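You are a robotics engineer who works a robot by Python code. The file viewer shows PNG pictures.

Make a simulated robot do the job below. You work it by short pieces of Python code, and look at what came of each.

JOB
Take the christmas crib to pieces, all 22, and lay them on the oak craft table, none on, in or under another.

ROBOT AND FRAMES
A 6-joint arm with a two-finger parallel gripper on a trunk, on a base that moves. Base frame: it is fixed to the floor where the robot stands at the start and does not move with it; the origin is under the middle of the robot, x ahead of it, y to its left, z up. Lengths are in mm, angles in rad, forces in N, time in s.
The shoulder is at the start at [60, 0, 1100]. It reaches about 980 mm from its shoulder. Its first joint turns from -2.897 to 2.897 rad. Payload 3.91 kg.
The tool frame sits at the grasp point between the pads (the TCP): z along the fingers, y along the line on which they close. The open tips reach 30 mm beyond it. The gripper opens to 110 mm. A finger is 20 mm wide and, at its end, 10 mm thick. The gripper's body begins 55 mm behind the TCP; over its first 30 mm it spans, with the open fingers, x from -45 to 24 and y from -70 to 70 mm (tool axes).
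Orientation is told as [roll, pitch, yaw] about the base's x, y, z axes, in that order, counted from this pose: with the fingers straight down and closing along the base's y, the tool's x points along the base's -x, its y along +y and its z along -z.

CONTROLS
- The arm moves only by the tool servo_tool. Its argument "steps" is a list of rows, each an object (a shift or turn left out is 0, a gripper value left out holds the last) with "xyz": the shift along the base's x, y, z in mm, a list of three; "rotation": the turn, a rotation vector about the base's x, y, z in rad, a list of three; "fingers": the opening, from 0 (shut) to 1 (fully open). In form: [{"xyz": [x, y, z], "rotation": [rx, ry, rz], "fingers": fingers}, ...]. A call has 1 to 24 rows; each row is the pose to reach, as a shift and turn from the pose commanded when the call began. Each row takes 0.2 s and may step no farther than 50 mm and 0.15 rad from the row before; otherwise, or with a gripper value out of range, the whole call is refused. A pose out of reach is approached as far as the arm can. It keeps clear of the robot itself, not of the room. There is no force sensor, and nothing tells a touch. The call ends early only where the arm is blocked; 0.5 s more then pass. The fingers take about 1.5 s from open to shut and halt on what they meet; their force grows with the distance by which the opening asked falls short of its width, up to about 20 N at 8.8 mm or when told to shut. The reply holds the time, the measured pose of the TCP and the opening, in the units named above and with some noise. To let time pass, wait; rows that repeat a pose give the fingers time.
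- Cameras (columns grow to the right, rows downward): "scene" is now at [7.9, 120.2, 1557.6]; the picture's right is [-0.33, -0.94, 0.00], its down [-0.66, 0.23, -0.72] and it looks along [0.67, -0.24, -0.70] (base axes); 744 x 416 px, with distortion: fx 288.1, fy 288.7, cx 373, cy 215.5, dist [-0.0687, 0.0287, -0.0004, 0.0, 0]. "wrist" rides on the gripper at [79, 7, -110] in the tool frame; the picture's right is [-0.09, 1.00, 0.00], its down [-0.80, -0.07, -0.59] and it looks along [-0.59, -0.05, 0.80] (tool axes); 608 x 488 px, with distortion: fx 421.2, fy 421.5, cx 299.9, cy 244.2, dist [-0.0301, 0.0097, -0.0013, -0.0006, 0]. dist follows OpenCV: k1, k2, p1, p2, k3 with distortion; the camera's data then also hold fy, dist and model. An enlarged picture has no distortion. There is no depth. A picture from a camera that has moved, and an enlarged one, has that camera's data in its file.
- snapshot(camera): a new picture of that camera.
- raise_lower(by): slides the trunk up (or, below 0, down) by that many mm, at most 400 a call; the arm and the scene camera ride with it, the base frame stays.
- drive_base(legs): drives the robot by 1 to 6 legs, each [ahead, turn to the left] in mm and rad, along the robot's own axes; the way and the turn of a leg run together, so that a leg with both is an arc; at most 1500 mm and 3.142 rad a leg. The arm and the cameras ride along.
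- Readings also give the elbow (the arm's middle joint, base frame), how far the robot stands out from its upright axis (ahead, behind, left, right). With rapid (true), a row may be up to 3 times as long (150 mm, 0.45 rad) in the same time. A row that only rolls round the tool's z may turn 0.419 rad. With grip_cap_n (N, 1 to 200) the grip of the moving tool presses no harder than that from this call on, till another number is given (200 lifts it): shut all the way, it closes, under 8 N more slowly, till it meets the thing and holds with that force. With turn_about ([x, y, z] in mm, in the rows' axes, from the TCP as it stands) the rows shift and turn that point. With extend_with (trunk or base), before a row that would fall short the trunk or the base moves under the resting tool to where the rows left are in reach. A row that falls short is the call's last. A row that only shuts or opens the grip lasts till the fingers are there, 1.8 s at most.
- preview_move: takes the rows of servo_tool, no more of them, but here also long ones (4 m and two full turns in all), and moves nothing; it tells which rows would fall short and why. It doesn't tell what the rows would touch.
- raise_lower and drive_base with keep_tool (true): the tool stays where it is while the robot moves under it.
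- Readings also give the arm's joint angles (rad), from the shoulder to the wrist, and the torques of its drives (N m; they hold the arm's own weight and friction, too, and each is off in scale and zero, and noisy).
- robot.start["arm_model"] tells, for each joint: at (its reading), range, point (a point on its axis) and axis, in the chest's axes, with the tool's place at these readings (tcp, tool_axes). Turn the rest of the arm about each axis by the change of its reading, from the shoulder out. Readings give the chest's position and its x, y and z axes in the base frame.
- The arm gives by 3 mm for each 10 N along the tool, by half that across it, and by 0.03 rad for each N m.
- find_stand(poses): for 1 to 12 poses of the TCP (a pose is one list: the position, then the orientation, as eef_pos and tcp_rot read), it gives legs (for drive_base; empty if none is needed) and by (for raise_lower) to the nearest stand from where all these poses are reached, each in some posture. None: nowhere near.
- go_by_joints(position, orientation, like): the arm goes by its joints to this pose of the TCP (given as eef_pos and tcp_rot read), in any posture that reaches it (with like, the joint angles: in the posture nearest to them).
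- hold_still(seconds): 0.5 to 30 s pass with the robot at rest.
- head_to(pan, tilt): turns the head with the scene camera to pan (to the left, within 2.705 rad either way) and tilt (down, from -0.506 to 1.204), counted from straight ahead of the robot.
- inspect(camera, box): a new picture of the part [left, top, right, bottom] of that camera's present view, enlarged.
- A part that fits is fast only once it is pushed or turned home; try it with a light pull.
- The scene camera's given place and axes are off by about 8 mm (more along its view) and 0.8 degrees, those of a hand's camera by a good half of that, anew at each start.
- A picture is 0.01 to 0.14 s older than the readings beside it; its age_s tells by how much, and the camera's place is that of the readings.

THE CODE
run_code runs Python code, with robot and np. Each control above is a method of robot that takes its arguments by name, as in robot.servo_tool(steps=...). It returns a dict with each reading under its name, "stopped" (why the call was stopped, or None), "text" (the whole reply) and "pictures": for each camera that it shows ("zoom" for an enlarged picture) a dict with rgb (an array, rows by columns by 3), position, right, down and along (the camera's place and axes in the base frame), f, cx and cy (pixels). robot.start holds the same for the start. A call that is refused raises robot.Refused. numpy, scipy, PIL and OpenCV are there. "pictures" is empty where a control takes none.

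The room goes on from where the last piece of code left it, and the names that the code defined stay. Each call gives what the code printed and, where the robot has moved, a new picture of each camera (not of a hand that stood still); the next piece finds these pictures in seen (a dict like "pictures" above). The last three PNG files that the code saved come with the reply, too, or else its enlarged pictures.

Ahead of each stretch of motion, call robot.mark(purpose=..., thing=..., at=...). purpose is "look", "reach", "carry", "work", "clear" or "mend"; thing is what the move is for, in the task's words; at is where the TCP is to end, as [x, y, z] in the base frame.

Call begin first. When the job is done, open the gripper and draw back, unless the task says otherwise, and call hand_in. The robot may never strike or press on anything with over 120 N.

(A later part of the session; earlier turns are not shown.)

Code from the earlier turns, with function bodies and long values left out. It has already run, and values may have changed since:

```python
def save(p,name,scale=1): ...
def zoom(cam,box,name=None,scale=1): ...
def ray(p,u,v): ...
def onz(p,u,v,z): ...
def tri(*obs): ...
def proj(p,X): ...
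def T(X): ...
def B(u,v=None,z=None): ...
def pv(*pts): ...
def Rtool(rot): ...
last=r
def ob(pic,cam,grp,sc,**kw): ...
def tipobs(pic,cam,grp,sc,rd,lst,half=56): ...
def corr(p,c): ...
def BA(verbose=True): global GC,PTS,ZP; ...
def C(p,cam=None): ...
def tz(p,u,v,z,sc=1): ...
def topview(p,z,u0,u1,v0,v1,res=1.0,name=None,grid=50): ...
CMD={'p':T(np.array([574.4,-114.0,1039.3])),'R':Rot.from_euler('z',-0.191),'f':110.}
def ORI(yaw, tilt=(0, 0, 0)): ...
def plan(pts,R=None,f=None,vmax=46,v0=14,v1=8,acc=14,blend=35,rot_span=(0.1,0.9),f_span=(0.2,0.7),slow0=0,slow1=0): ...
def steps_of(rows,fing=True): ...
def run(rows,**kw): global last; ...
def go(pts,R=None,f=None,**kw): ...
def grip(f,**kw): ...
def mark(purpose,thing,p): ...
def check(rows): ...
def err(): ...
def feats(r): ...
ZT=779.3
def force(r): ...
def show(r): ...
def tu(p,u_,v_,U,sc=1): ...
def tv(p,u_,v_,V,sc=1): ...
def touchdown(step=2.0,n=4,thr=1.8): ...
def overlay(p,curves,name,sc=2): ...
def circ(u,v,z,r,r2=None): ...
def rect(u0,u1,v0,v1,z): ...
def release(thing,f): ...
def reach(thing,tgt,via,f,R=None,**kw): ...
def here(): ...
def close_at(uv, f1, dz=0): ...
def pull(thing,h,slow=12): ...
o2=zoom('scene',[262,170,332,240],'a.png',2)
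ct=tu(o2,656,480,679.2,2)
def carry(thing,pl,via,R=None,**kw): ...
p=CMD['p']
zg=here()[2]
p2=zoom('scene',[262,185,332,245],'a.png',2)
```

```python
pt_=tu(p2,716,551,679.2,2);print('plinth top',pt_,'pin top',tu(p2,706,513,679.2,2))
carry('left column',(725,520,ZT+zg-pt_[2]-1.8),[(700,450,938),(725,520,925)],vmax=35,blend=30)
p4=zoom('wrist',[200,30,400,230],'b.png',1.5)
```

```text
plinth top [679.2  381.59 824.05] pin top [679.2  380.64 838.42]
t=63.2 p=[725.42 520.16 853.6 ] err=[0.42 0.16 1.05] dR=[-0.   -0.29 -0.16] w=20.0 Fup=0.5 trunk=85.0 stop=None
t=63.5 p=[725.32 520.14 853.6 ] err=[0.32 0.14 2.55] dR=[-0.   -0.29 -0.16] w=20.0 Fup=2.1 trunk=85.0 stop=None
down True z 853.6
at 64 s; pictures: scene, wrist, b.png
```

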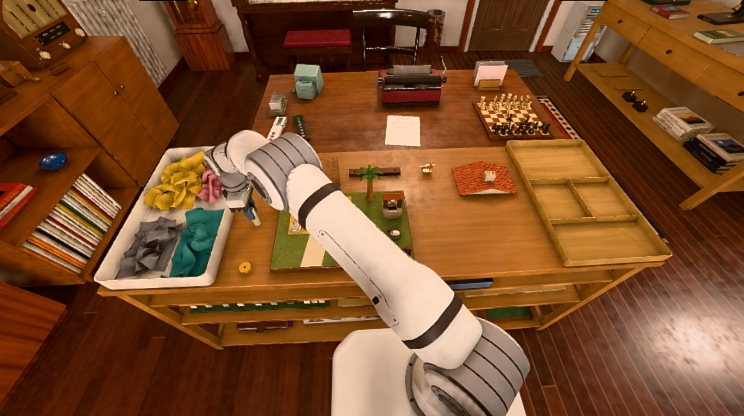

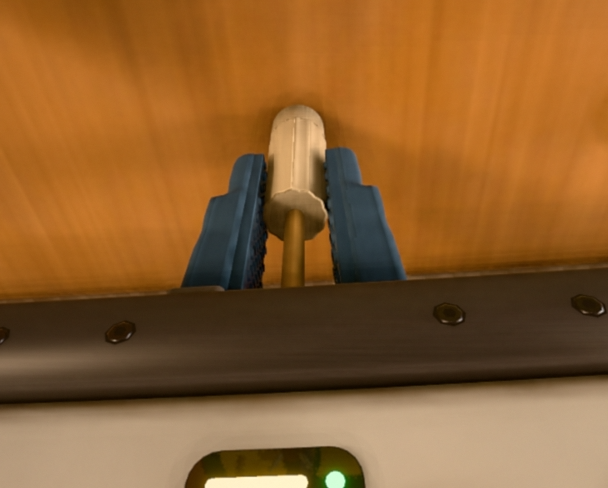

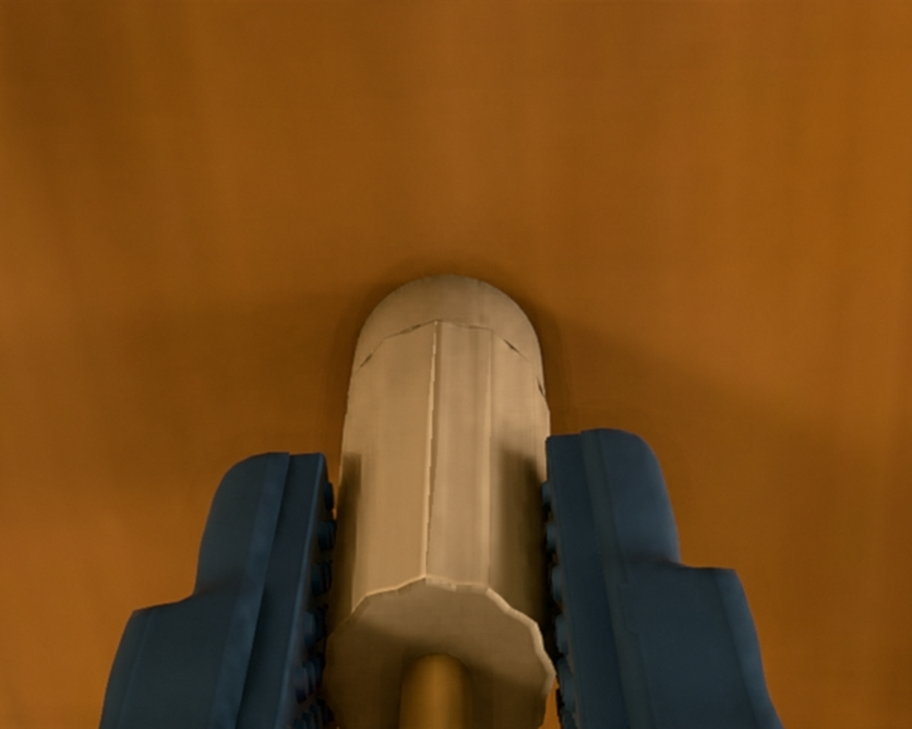

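```python
release('left column',46)
p=CMD['p']
E=np.array([0.2,0.6,-0.2])
reach('left plinth',(679.0,381.2,840.3),[p+[0,0,45],p+[0,-50,55],(678.8,380.6,890)],f=48,blend=22)
q1=zoom('wrist',[170,50,430,280],'a.png',1.5)
q2=zoom('scene',[235,185,332,250],'b.png',1.5)
```

```text
t=64.7 p=[725.25 519.42 849.7 ] err=[ 0.25 -0.58 -1.35] dR=[-0.   -0.29 -0.16] w=45.7 Fup=0.0 trunk=85.0 stop=None
t=66.9 p=[679.09 381.93 840.  ] err=[ 0.29  1.33 -0.5 ] dR=[-0.17  0.17 -0.16] w=48.2 Fup=-1.1 trunk=85.0 stop=None
at 67 s; pictures: scene, wrist, a.png, b.png
```

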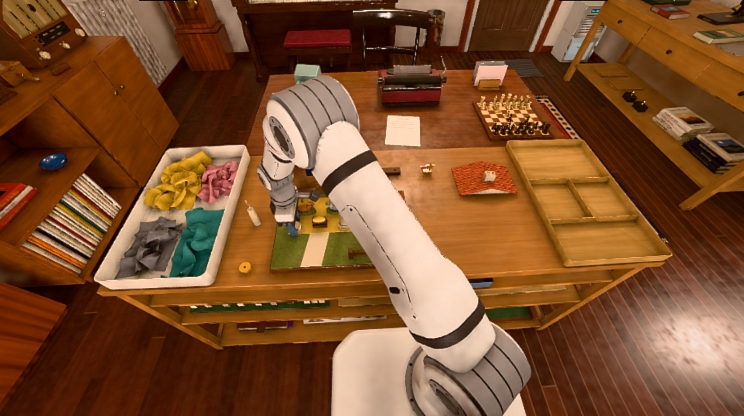

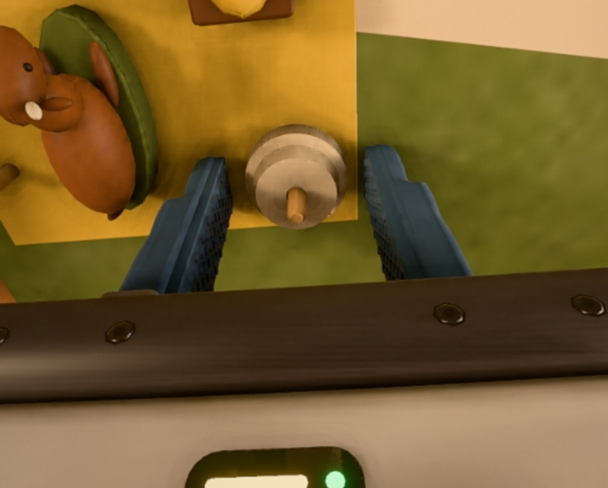

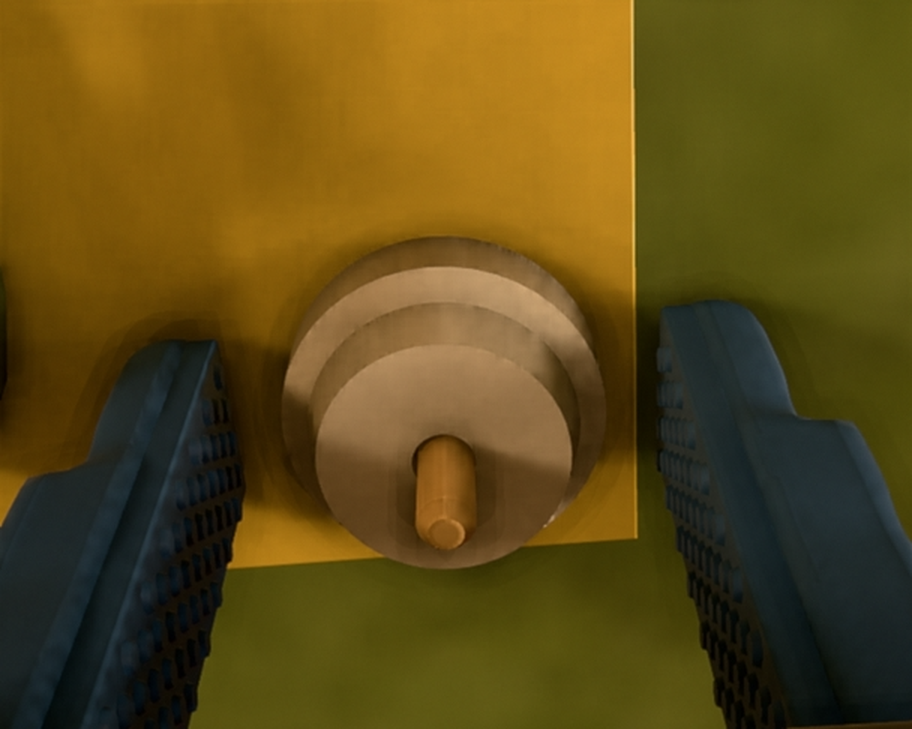

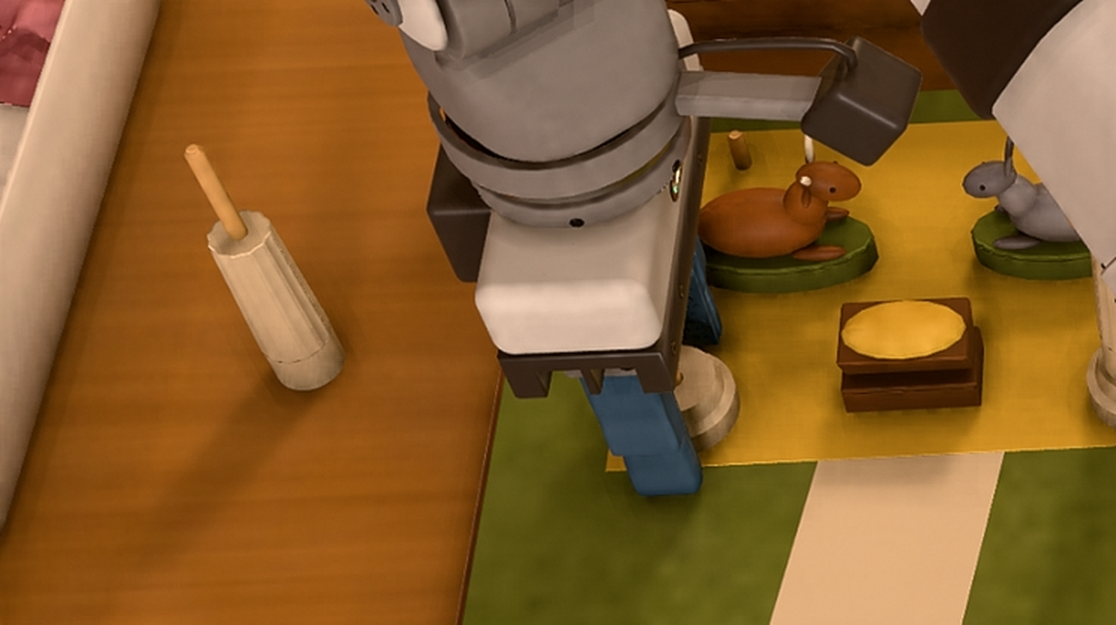

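```python
grip(0); zg=here()[2]
pull('left plinth',45,slow=7)
q3=zoom('wrist',[170,50,430,280],'a.png',1.2)
q4=zoom('scene',[255,185,332,250],'b.png',1.5)
```

```text
t=67.9 p=[679.29 381.96 840.  ] err=[ 0.49  1.36 -0.5 ] dR=[-0.17  0.17 -0.16] w=35.3 Fup=-1.5 trunk=85.0 stop=None
t=69.5 p=[680.34 381.25 884.9 ] err=[ 1.54  0.65 -0.6 ] dR=[-0.17  0.17 -0.16] w=35.3 Fup=-1.0 trunk=85.0 stop=None
at 70 s; pictures: scene, wrist, a.png, b.png
```

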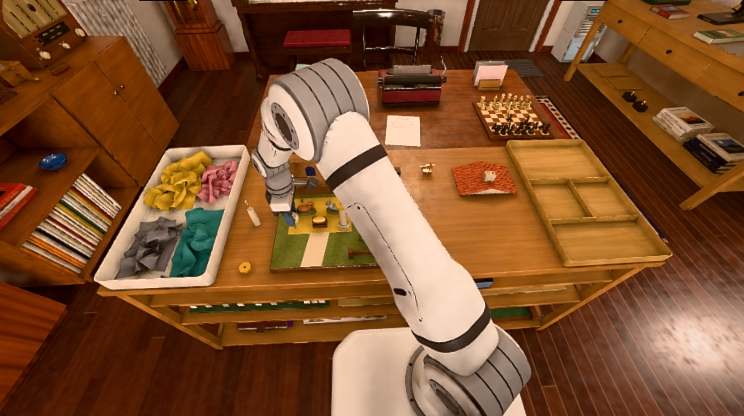

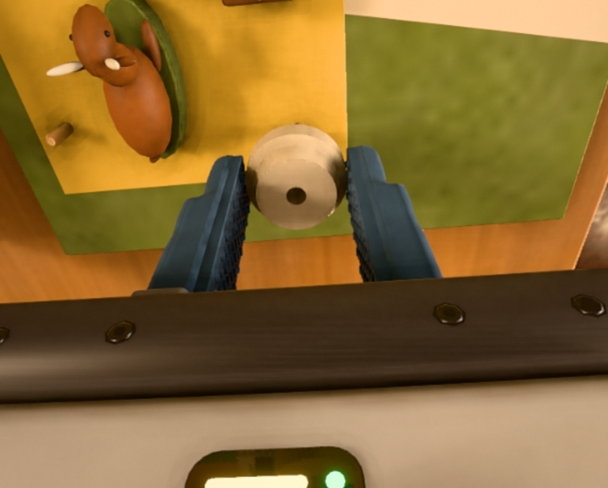

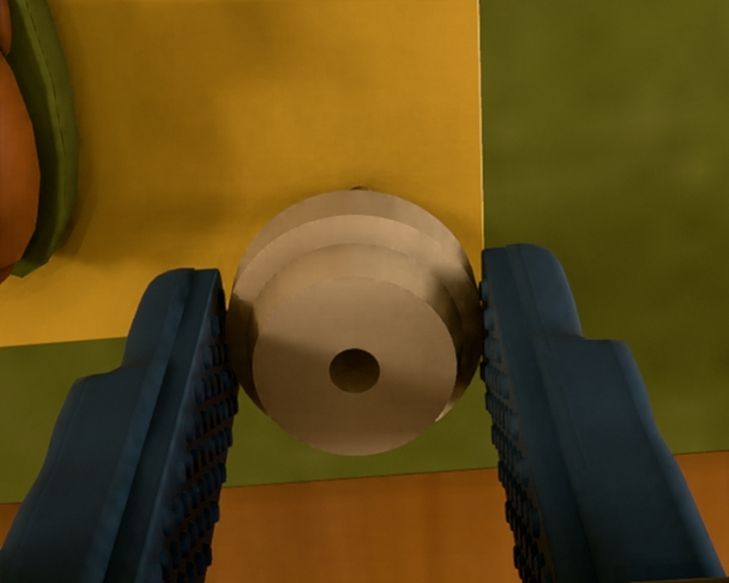

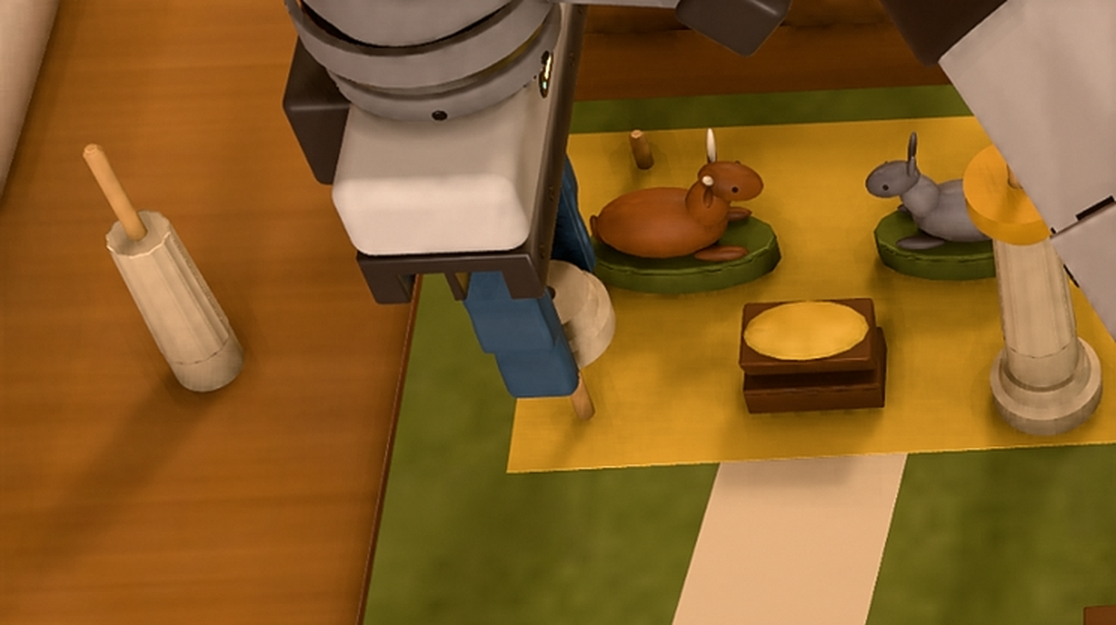

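```python
def touchdown(step=1.5,n=4,thr=1.5):
    for i in range(n):
        if force(last)>thr or err()[2]>1.0: return True
        run([(CMD['p']+[0,0,-step],CMD['R'],CMD['f'])])
    return force(last)>thr or err()[2]>1.0
DZ=28.2
ok=carry('left plinth',(620,520,zg-DZ-1.4),[(645,440,892),(620,520,872)],vmax=38,blend=30)
assert ok
release('left plinth',48)
p=CMD['p']
E=np.array([0.6,0.8,-0.3])
reach('right capital',(679.6,230.9,938.3),[p+[0,0,75],(665,330,985),(679.0,230.1,988)],f=54,blend=35)
r1=zoom('wrist',[170,50,430,280],'a.png',1.5)
```

```text
t=71.5 p=[619.58 520.89 811.8 ] err=[-0.42  0.89  1.4 ] dR=[ 0.11  0.06 -0.1 ] w=35.3 Fup=1.7 trunk=85.0 stop=None
down True z 811.8
t=72.4 p=[620.2 520.8 810. ] err=[ 0.2  0.8 -0.4] dR=[ 0.11 -0.06  0.01] w=48.2 Fup=1.6 trunk=85.0 stop=None
t=75.4 p=[678.93 230.27 938.  ] err=[-0.07  0.17 -0.6 ] dR=[-0.17  0.11 -0.1 ] w=54.1 Fup=0.1 trunk=85.0 stop=None
at 75 s; pictures: scene, wrist, a.png
```

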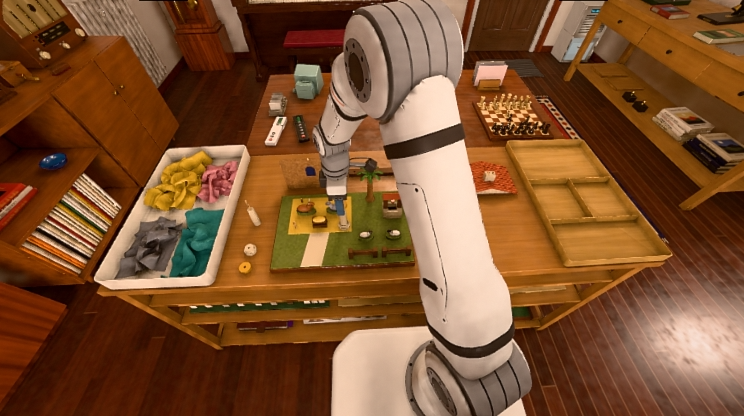

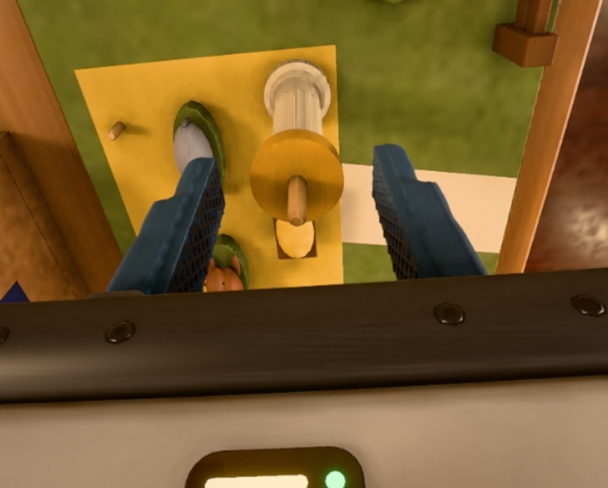

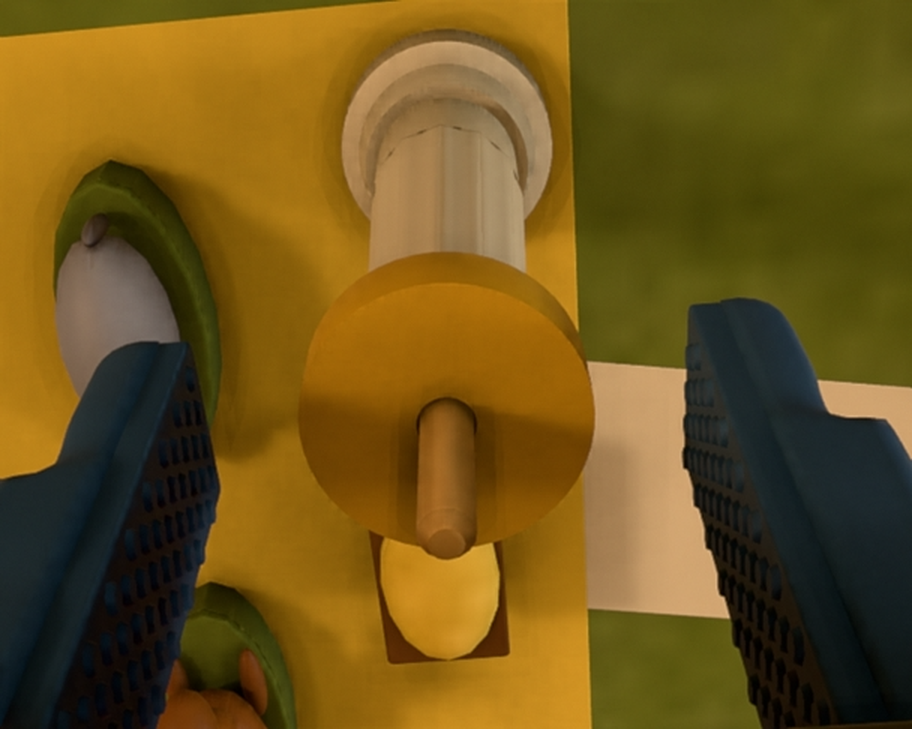

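```python
grip(0); zg=here()[2]
pull('right capital',52,slow=7)
r2=zoom('wrist',[60,0,560,290],'a.png',2)
r3=zoom('scene',[300,160,390,245],'b.png',1.5)
```

```text
t=76.4 p=[680.39 231.16 939.8 ] err=[1.39 1.06 1.2 ] dR=[-0.17  0.23 -0.1 ] w=32.0 Fup=-0.1 trunk=85.0 stop=None
t=78.0 p=[680.24 230.31 991.1 ] err=[1.24 0.21 0.5 ] dR=[-0.17  0.11 -0.1 ] w=32.0 Fup=0.2 trunk=85.0 stop=None
at 78 s; pictures: scene, wrist, a.png, b.png
```

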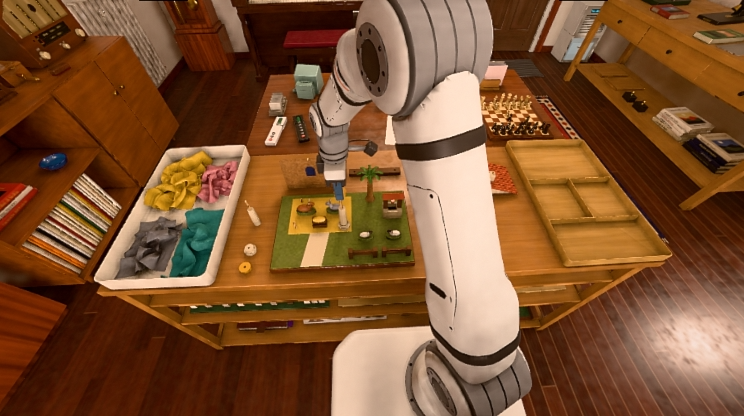

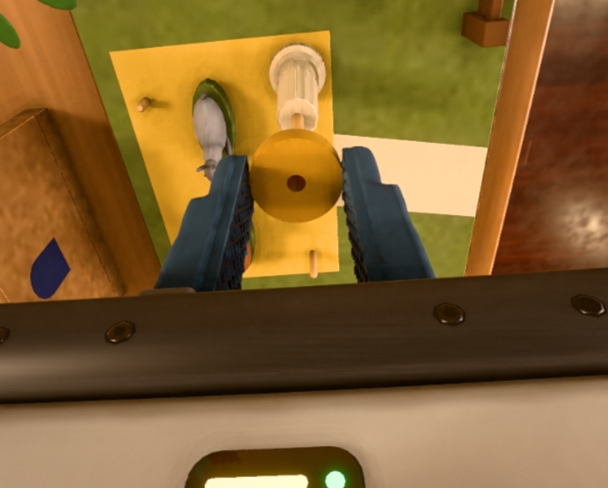

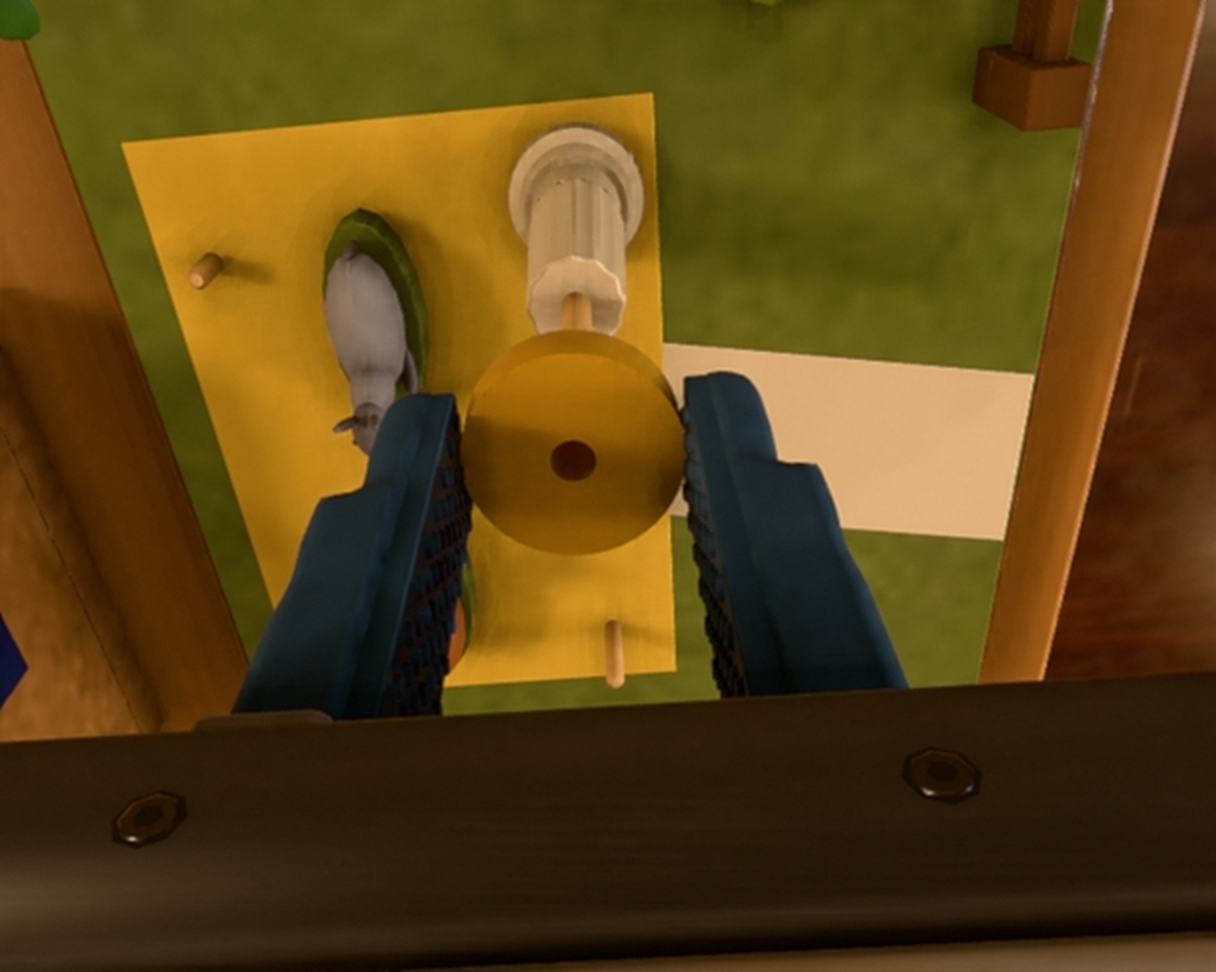

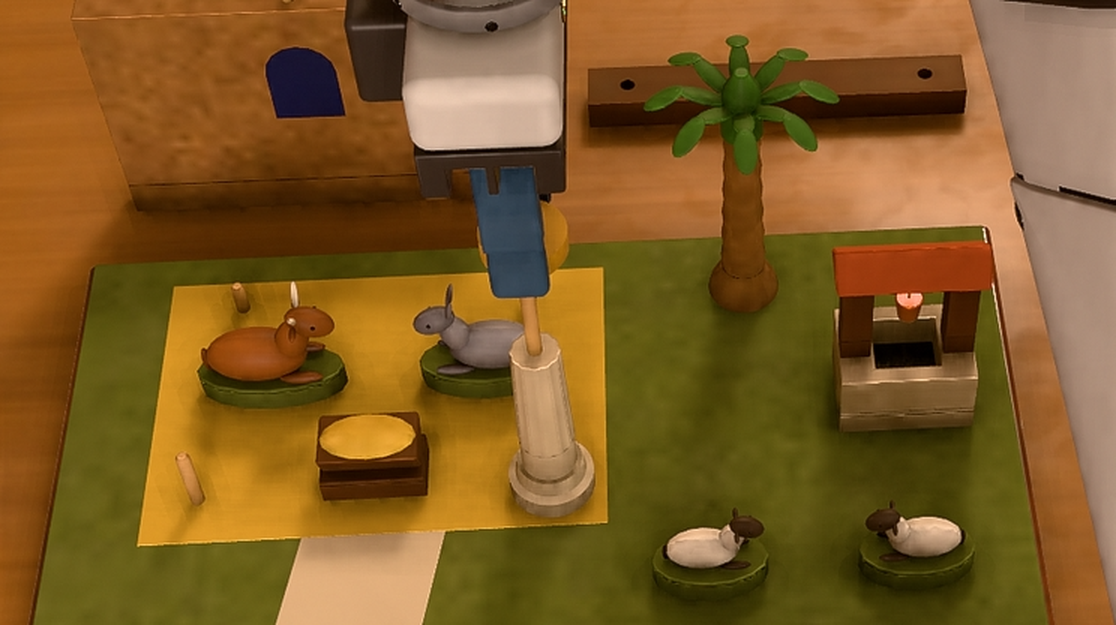

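```python
ok=carry('right capital',(735,-290,819.4),[(688,40,990),(735,-290,890)],blend=60)
assert ok
release('right capital',48)
p=CMD['p']
E=np.array([0.6,0.3,-0.3])
reach('palm crown',(786,143,1005),[p+[0,0,60],(765,-40,995)],f=40,blend=50)
t1=zoom('wrist',[150,0,450,260],'a.png',2)
t2=zoom('scene',[345,150,400,210],'b.png',2)
```

```text
t=81.7 p=[ 735.32 -289.03  820.3 ] err=[0.32 0.97 0.9 ] dR=[-0.17  0.11 -0.1 ] w=32.0 Fup=2.0 trunk=85.0 stop=None
down True z 820.3
t=82.5 p=[ 734.66 -288.24  820.  ] err=[-0.34  1.76  0.6 ] dR=[-0.29  0.11 -0.1 ] w=48.1 Fup=0.3 trunk=85.0 stop=None
t=85.8 p=[ 786.49  143.82 1003.6 ] err=[ 1.09  1.12 -1.7 ] dR=[-0.11  0.23 -0.1 ] w=40.0 Fup=0.5 trunk=85.0 stop=None
at 86 s; pictures: scene, wrist, a.png, b.png
```

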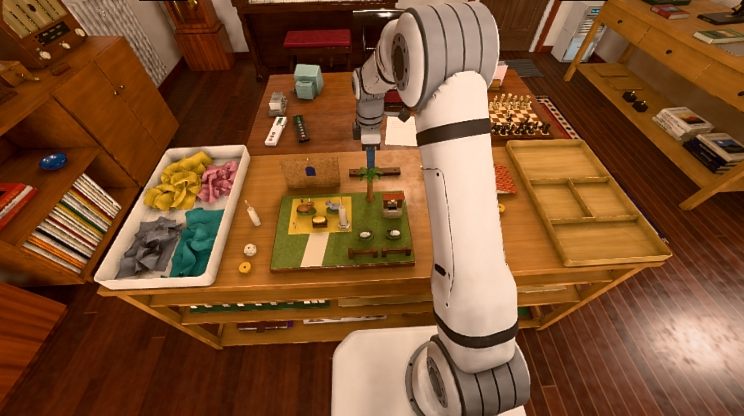

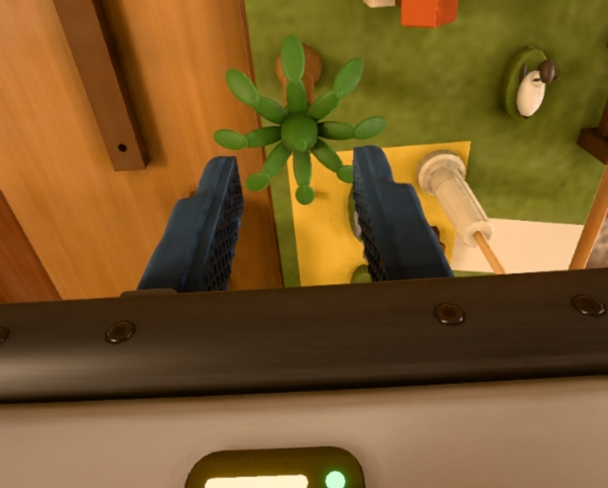

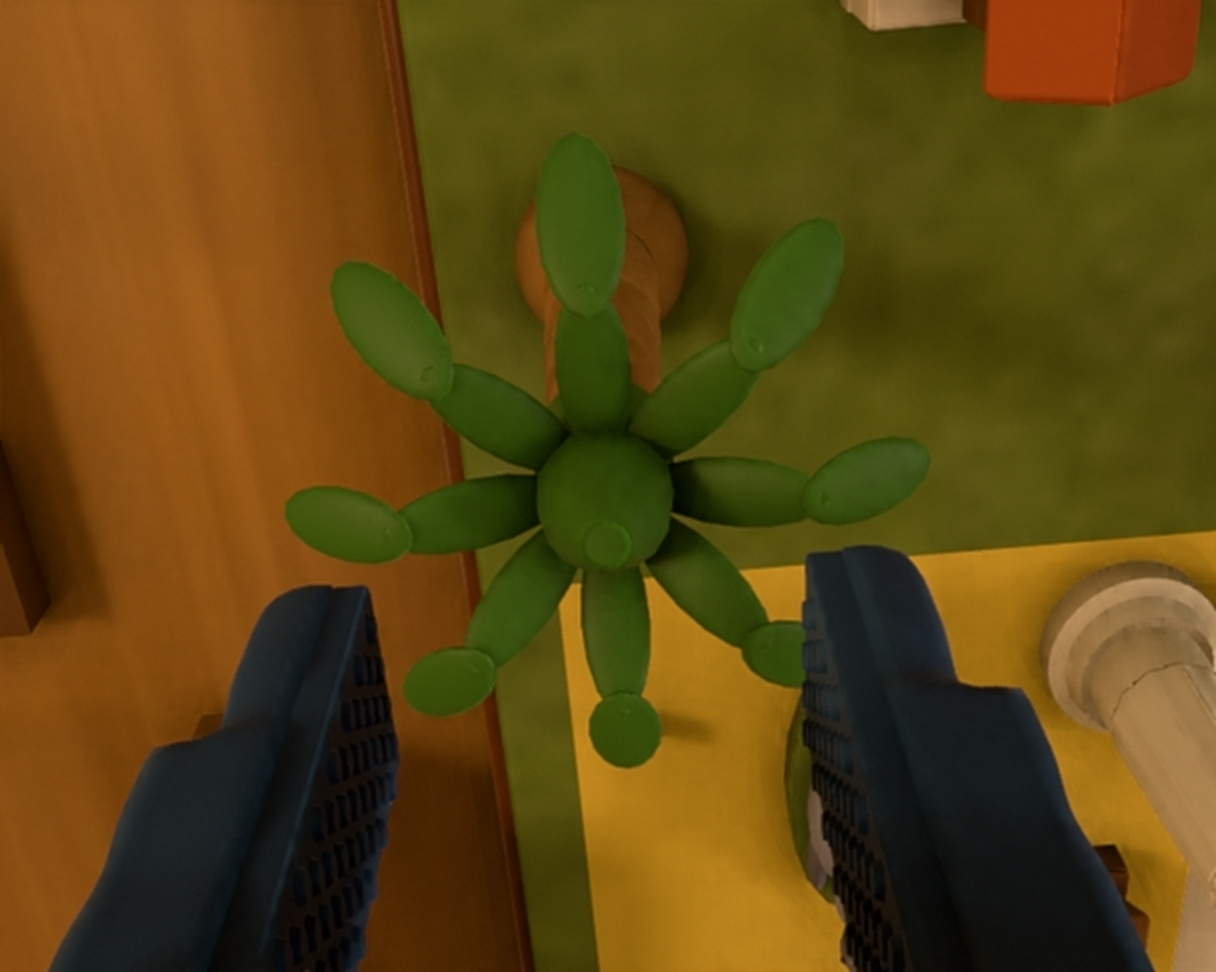

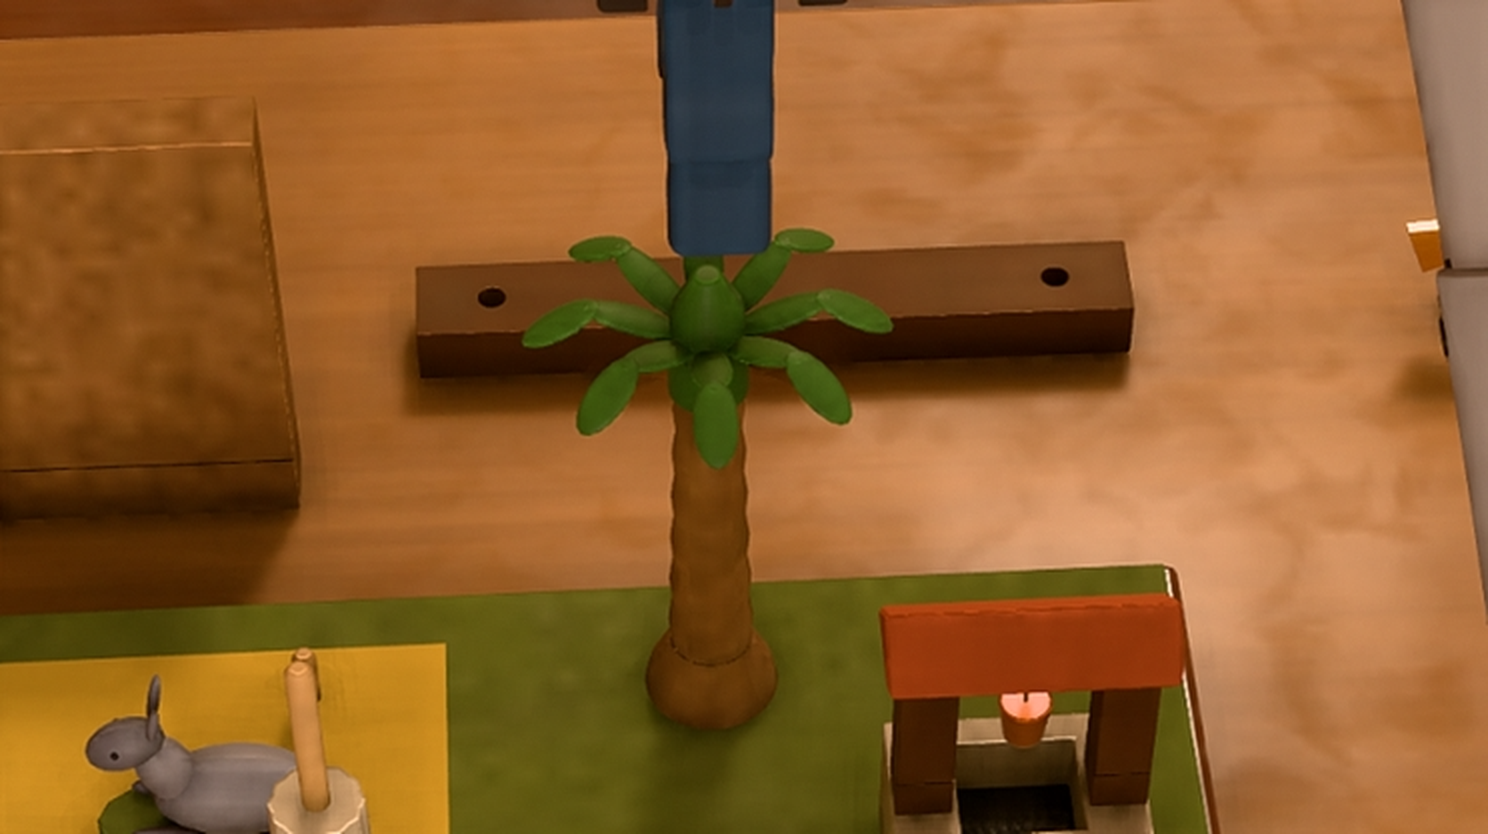

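```python
def t3(*a):
    X,e=tri(*[(C(p),(u+.5)/sc-.5,(v+.5)/sc-.5) for p,u,v,sc in a]);return T(X),round(max(e),2)
top=t3((t1,607,545,2),(t2,707,275,2));print('top',top)
print('front knee',t3((t1,822,496,2),(t2,714,393,2)),'tip',t3((t1,930,462,2),(t2,717,467,2)))
print('right knee',t3((t1,585,291,2),(t2,826,298,2)),'tip',t3((t1,575,133,2),(t2,892,327,2)))
print('FR knee',t3((t1,756,347,2),(t2,797,359,2)),'tip',t3((t1,829,220,2),(t2,845,422,2)))
U,V=top[0][:2]
print('bud widest',tu(t2,669,320,U,2),tu(t2,746,318,U,2),'hub',tu(t2,668,385,U,2),tu(t2,748,385,U,2))
print('leaf root',tu(t2,748,322,U,2),'mid',tu(t2,785,303,U,2))
print('foot',tz(t2,712,729,807.3,2),tu(t2,646,680,U,2),tu(t2,777,680,U,2),'trunk',tu(t2,671,520,U,2),tu(t2,748,520,U,2))
print('hub bottom front',tu(t2,690,409,U-8,2))
t4=zoom('scene',[358,163,384,187],'a.png',2)
```

```text
top (array([785.38, 144.5 , 941.  ]), 0.73)
front knee (array([759.38, 144.41, 931.47]), 0.79) tip (array([745.16, 144.43, 923.56]), 0.67)
right knee (array([785.77, 118.56, 932.14]), 0.53) tip (array([785.64, 104.1 , 922.7 ]), 0.67)
FR knee (array([767.06, 126.03, 932.72]), 0.55) tip (array([757.72, 115.91, 922.33]), 0.25)
bud widest [785.38 152.29 927.47] [785.38 135.5  927.16] hub [785.38 152.87 907.5 ] [785.38 135.11 906.5 ]
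leaf root [785.38 135.06 925.92] mid [785.38 127.   931.22]
foot [769.   144.83 807.3 ] [785.38 160.02 807.12] [785.38 128.29 805.06] trunk [785.38 152.98 863.52] [785.38 135.21 862.46]
hub bottom front [777.38 148.34 907.88]
at 86 s; pictures: a.png
```

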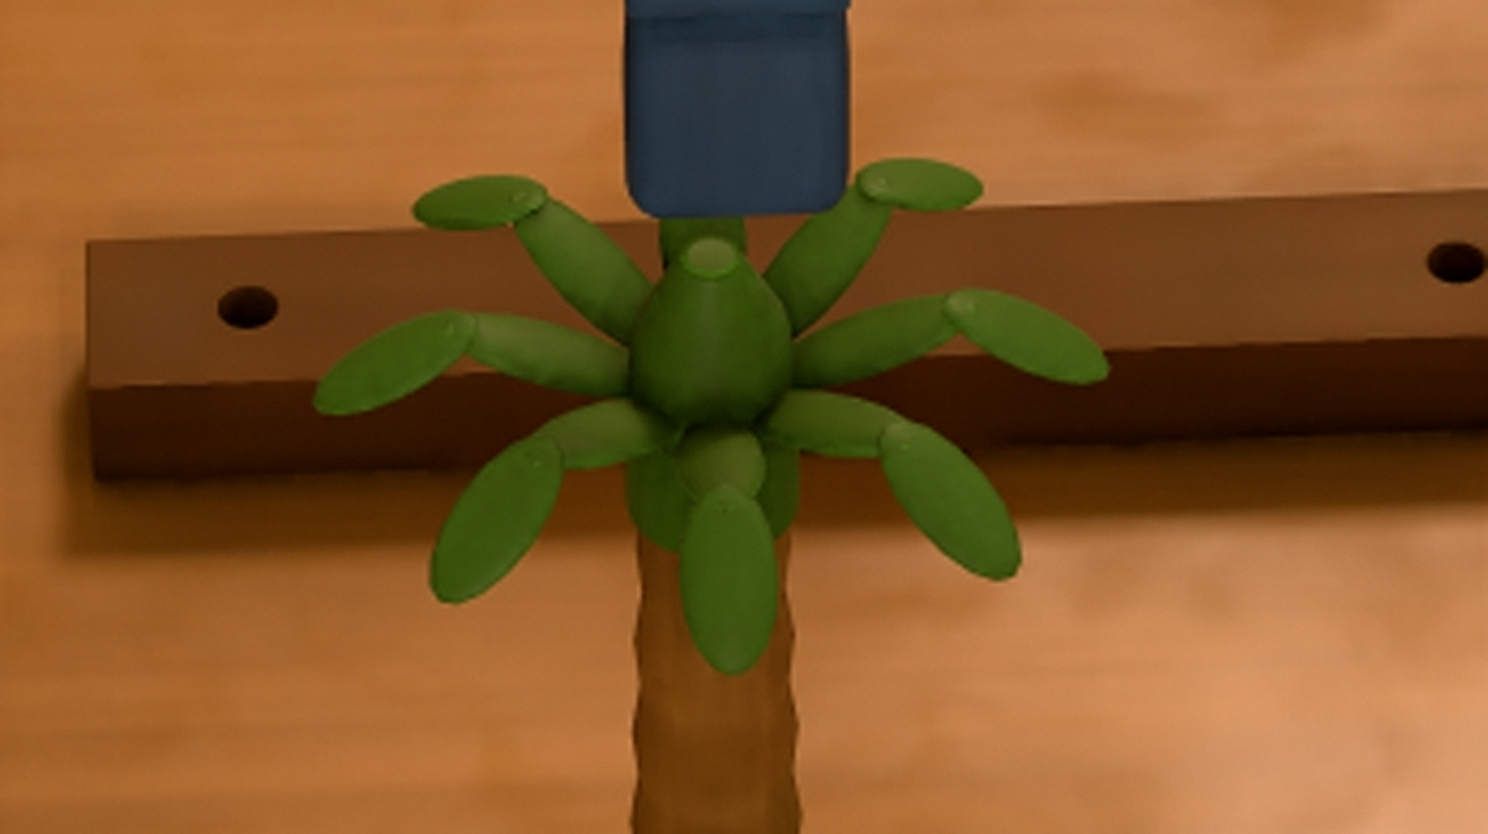

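```python
E=np.array([0.9,0.6,-0.8])
reach('palm crown',(785.4,144.5,943),[],f=100,f_span=(0.0,0.3),vmax=9,v0=4,v1=7)
t5=zoom('wrist',[100,30,500,280],'a.png',1.5)
```

```text
t=87.6 p=[786.12 144.67 943.6 ] err=[ 1.62  0.77 -0.2 ] dR=[-0.11  0.23 -0.1 ] w=100.2 Fup=0.0 trunk=85.0 stop=None
at 88 s; pictures: scene, wrist, a.png
```

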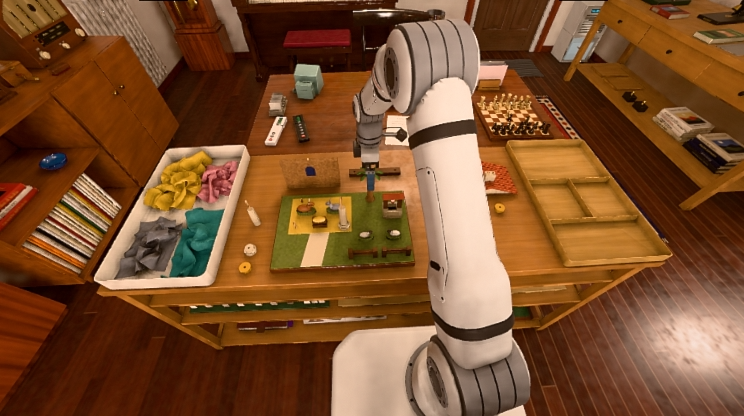

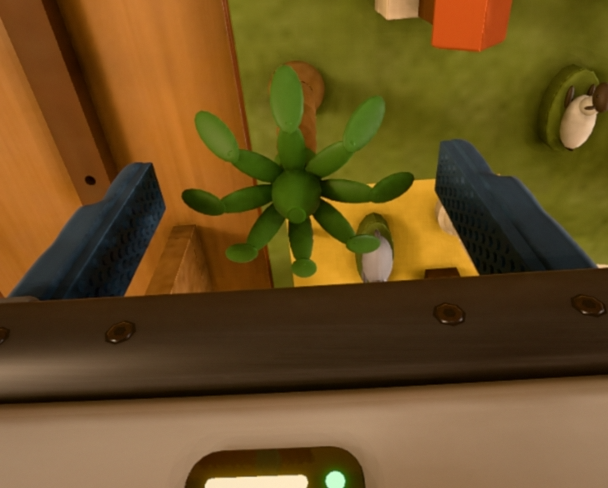

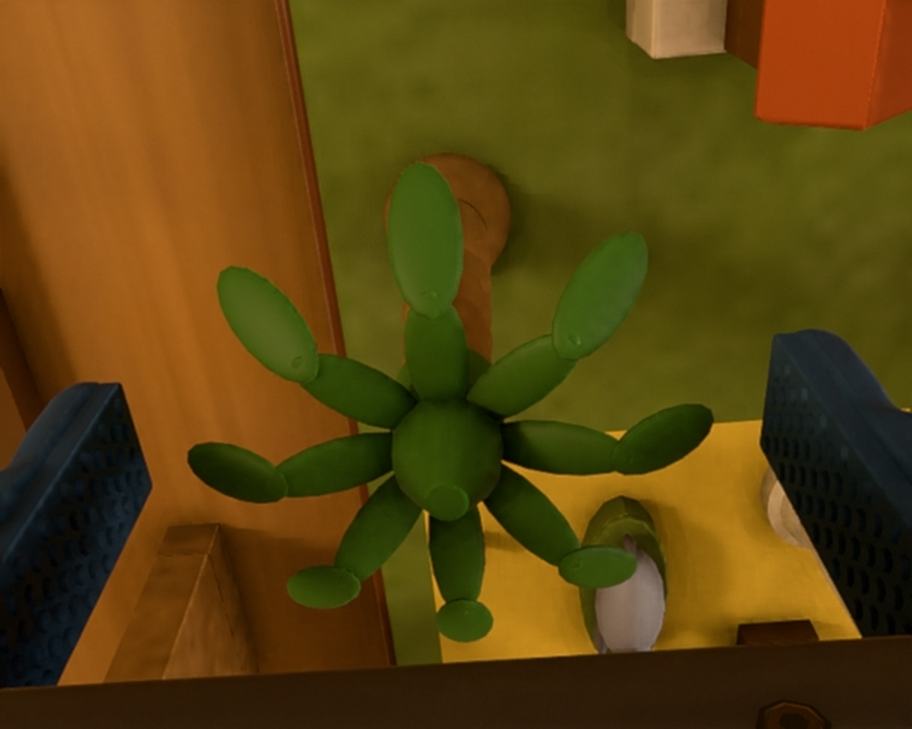

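```python
grip(0,grip_cap_n=12); zg=here()[2]
t6=zoom('wrist',[100,30,500,280],'a.png',1.5)
t7=zoom('scene',[345,150,400,210],'b.png',1.5)
```

```text
t=89.1 p=[785.91 144.73 943.8 ] err=[1.41 0.83 0.  ] dR=[-0.11  0.23 -0.1 ] w=79.5 Fup=-0.2 trunk=85.0 stop=None
at 89 s; pictures: scene, wrist, a.png, b.png
```

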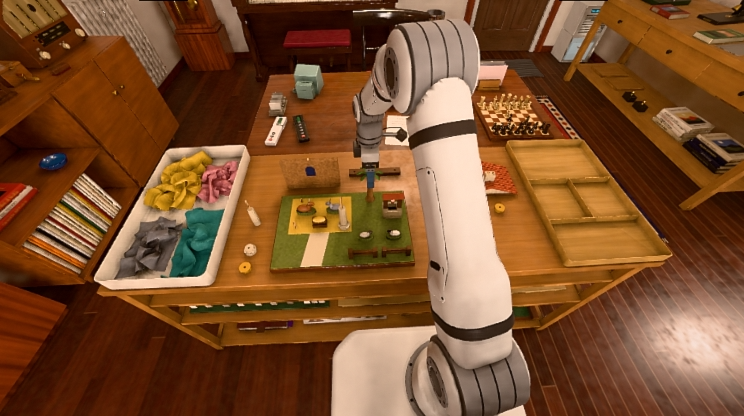

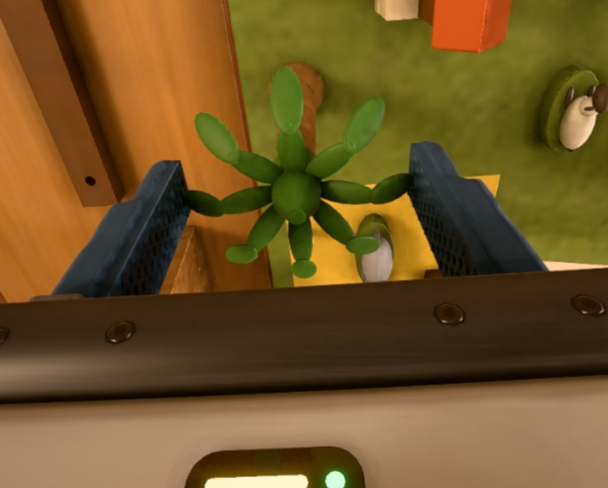

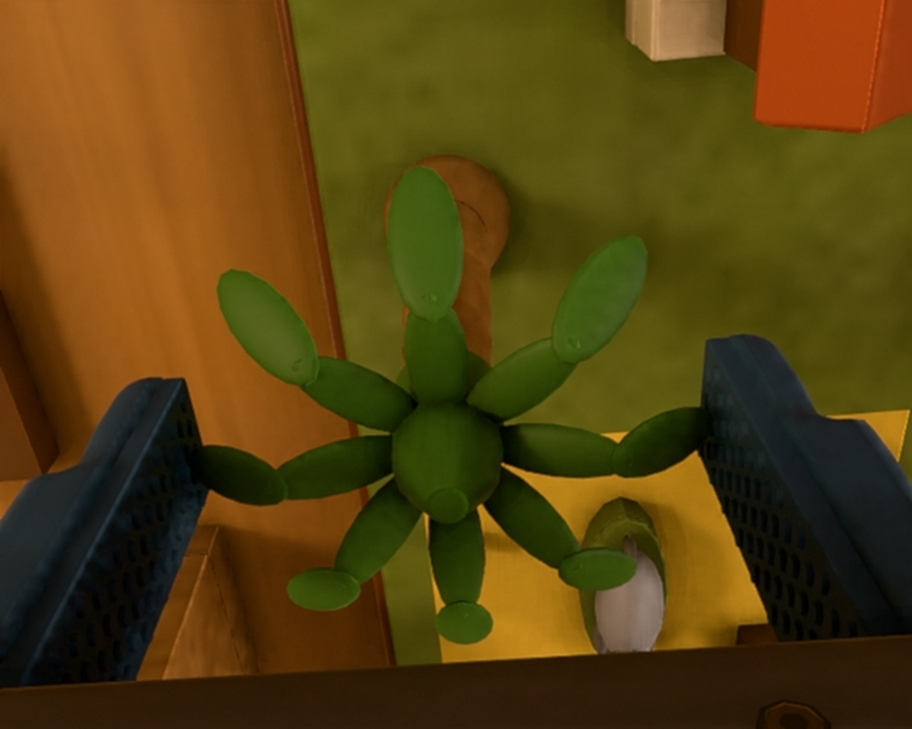

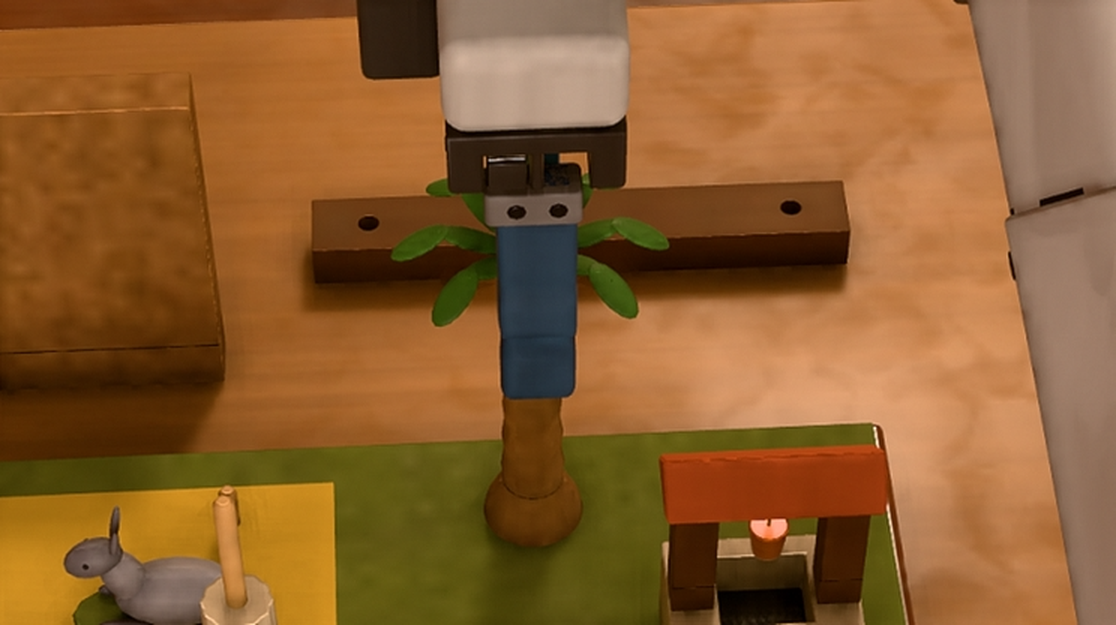

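```python
pull('palm crown',30)
t8=zoom('wrist',[100,30,500,280],'a.png',1.5)
t9=zoom('scene',[345,150,400,210],'b.png',2)
```

```text
t=90.7 p=[784.66 144.9  974.3 ] err=[0.16 1.   0.5 ] dR=[-0.11  0.23 -0.1 ] w=79.5 Fup=-0.6 trunk=85.0 stop=None
at 91 s; pictures: scene, wrist, a.png, b.png
```

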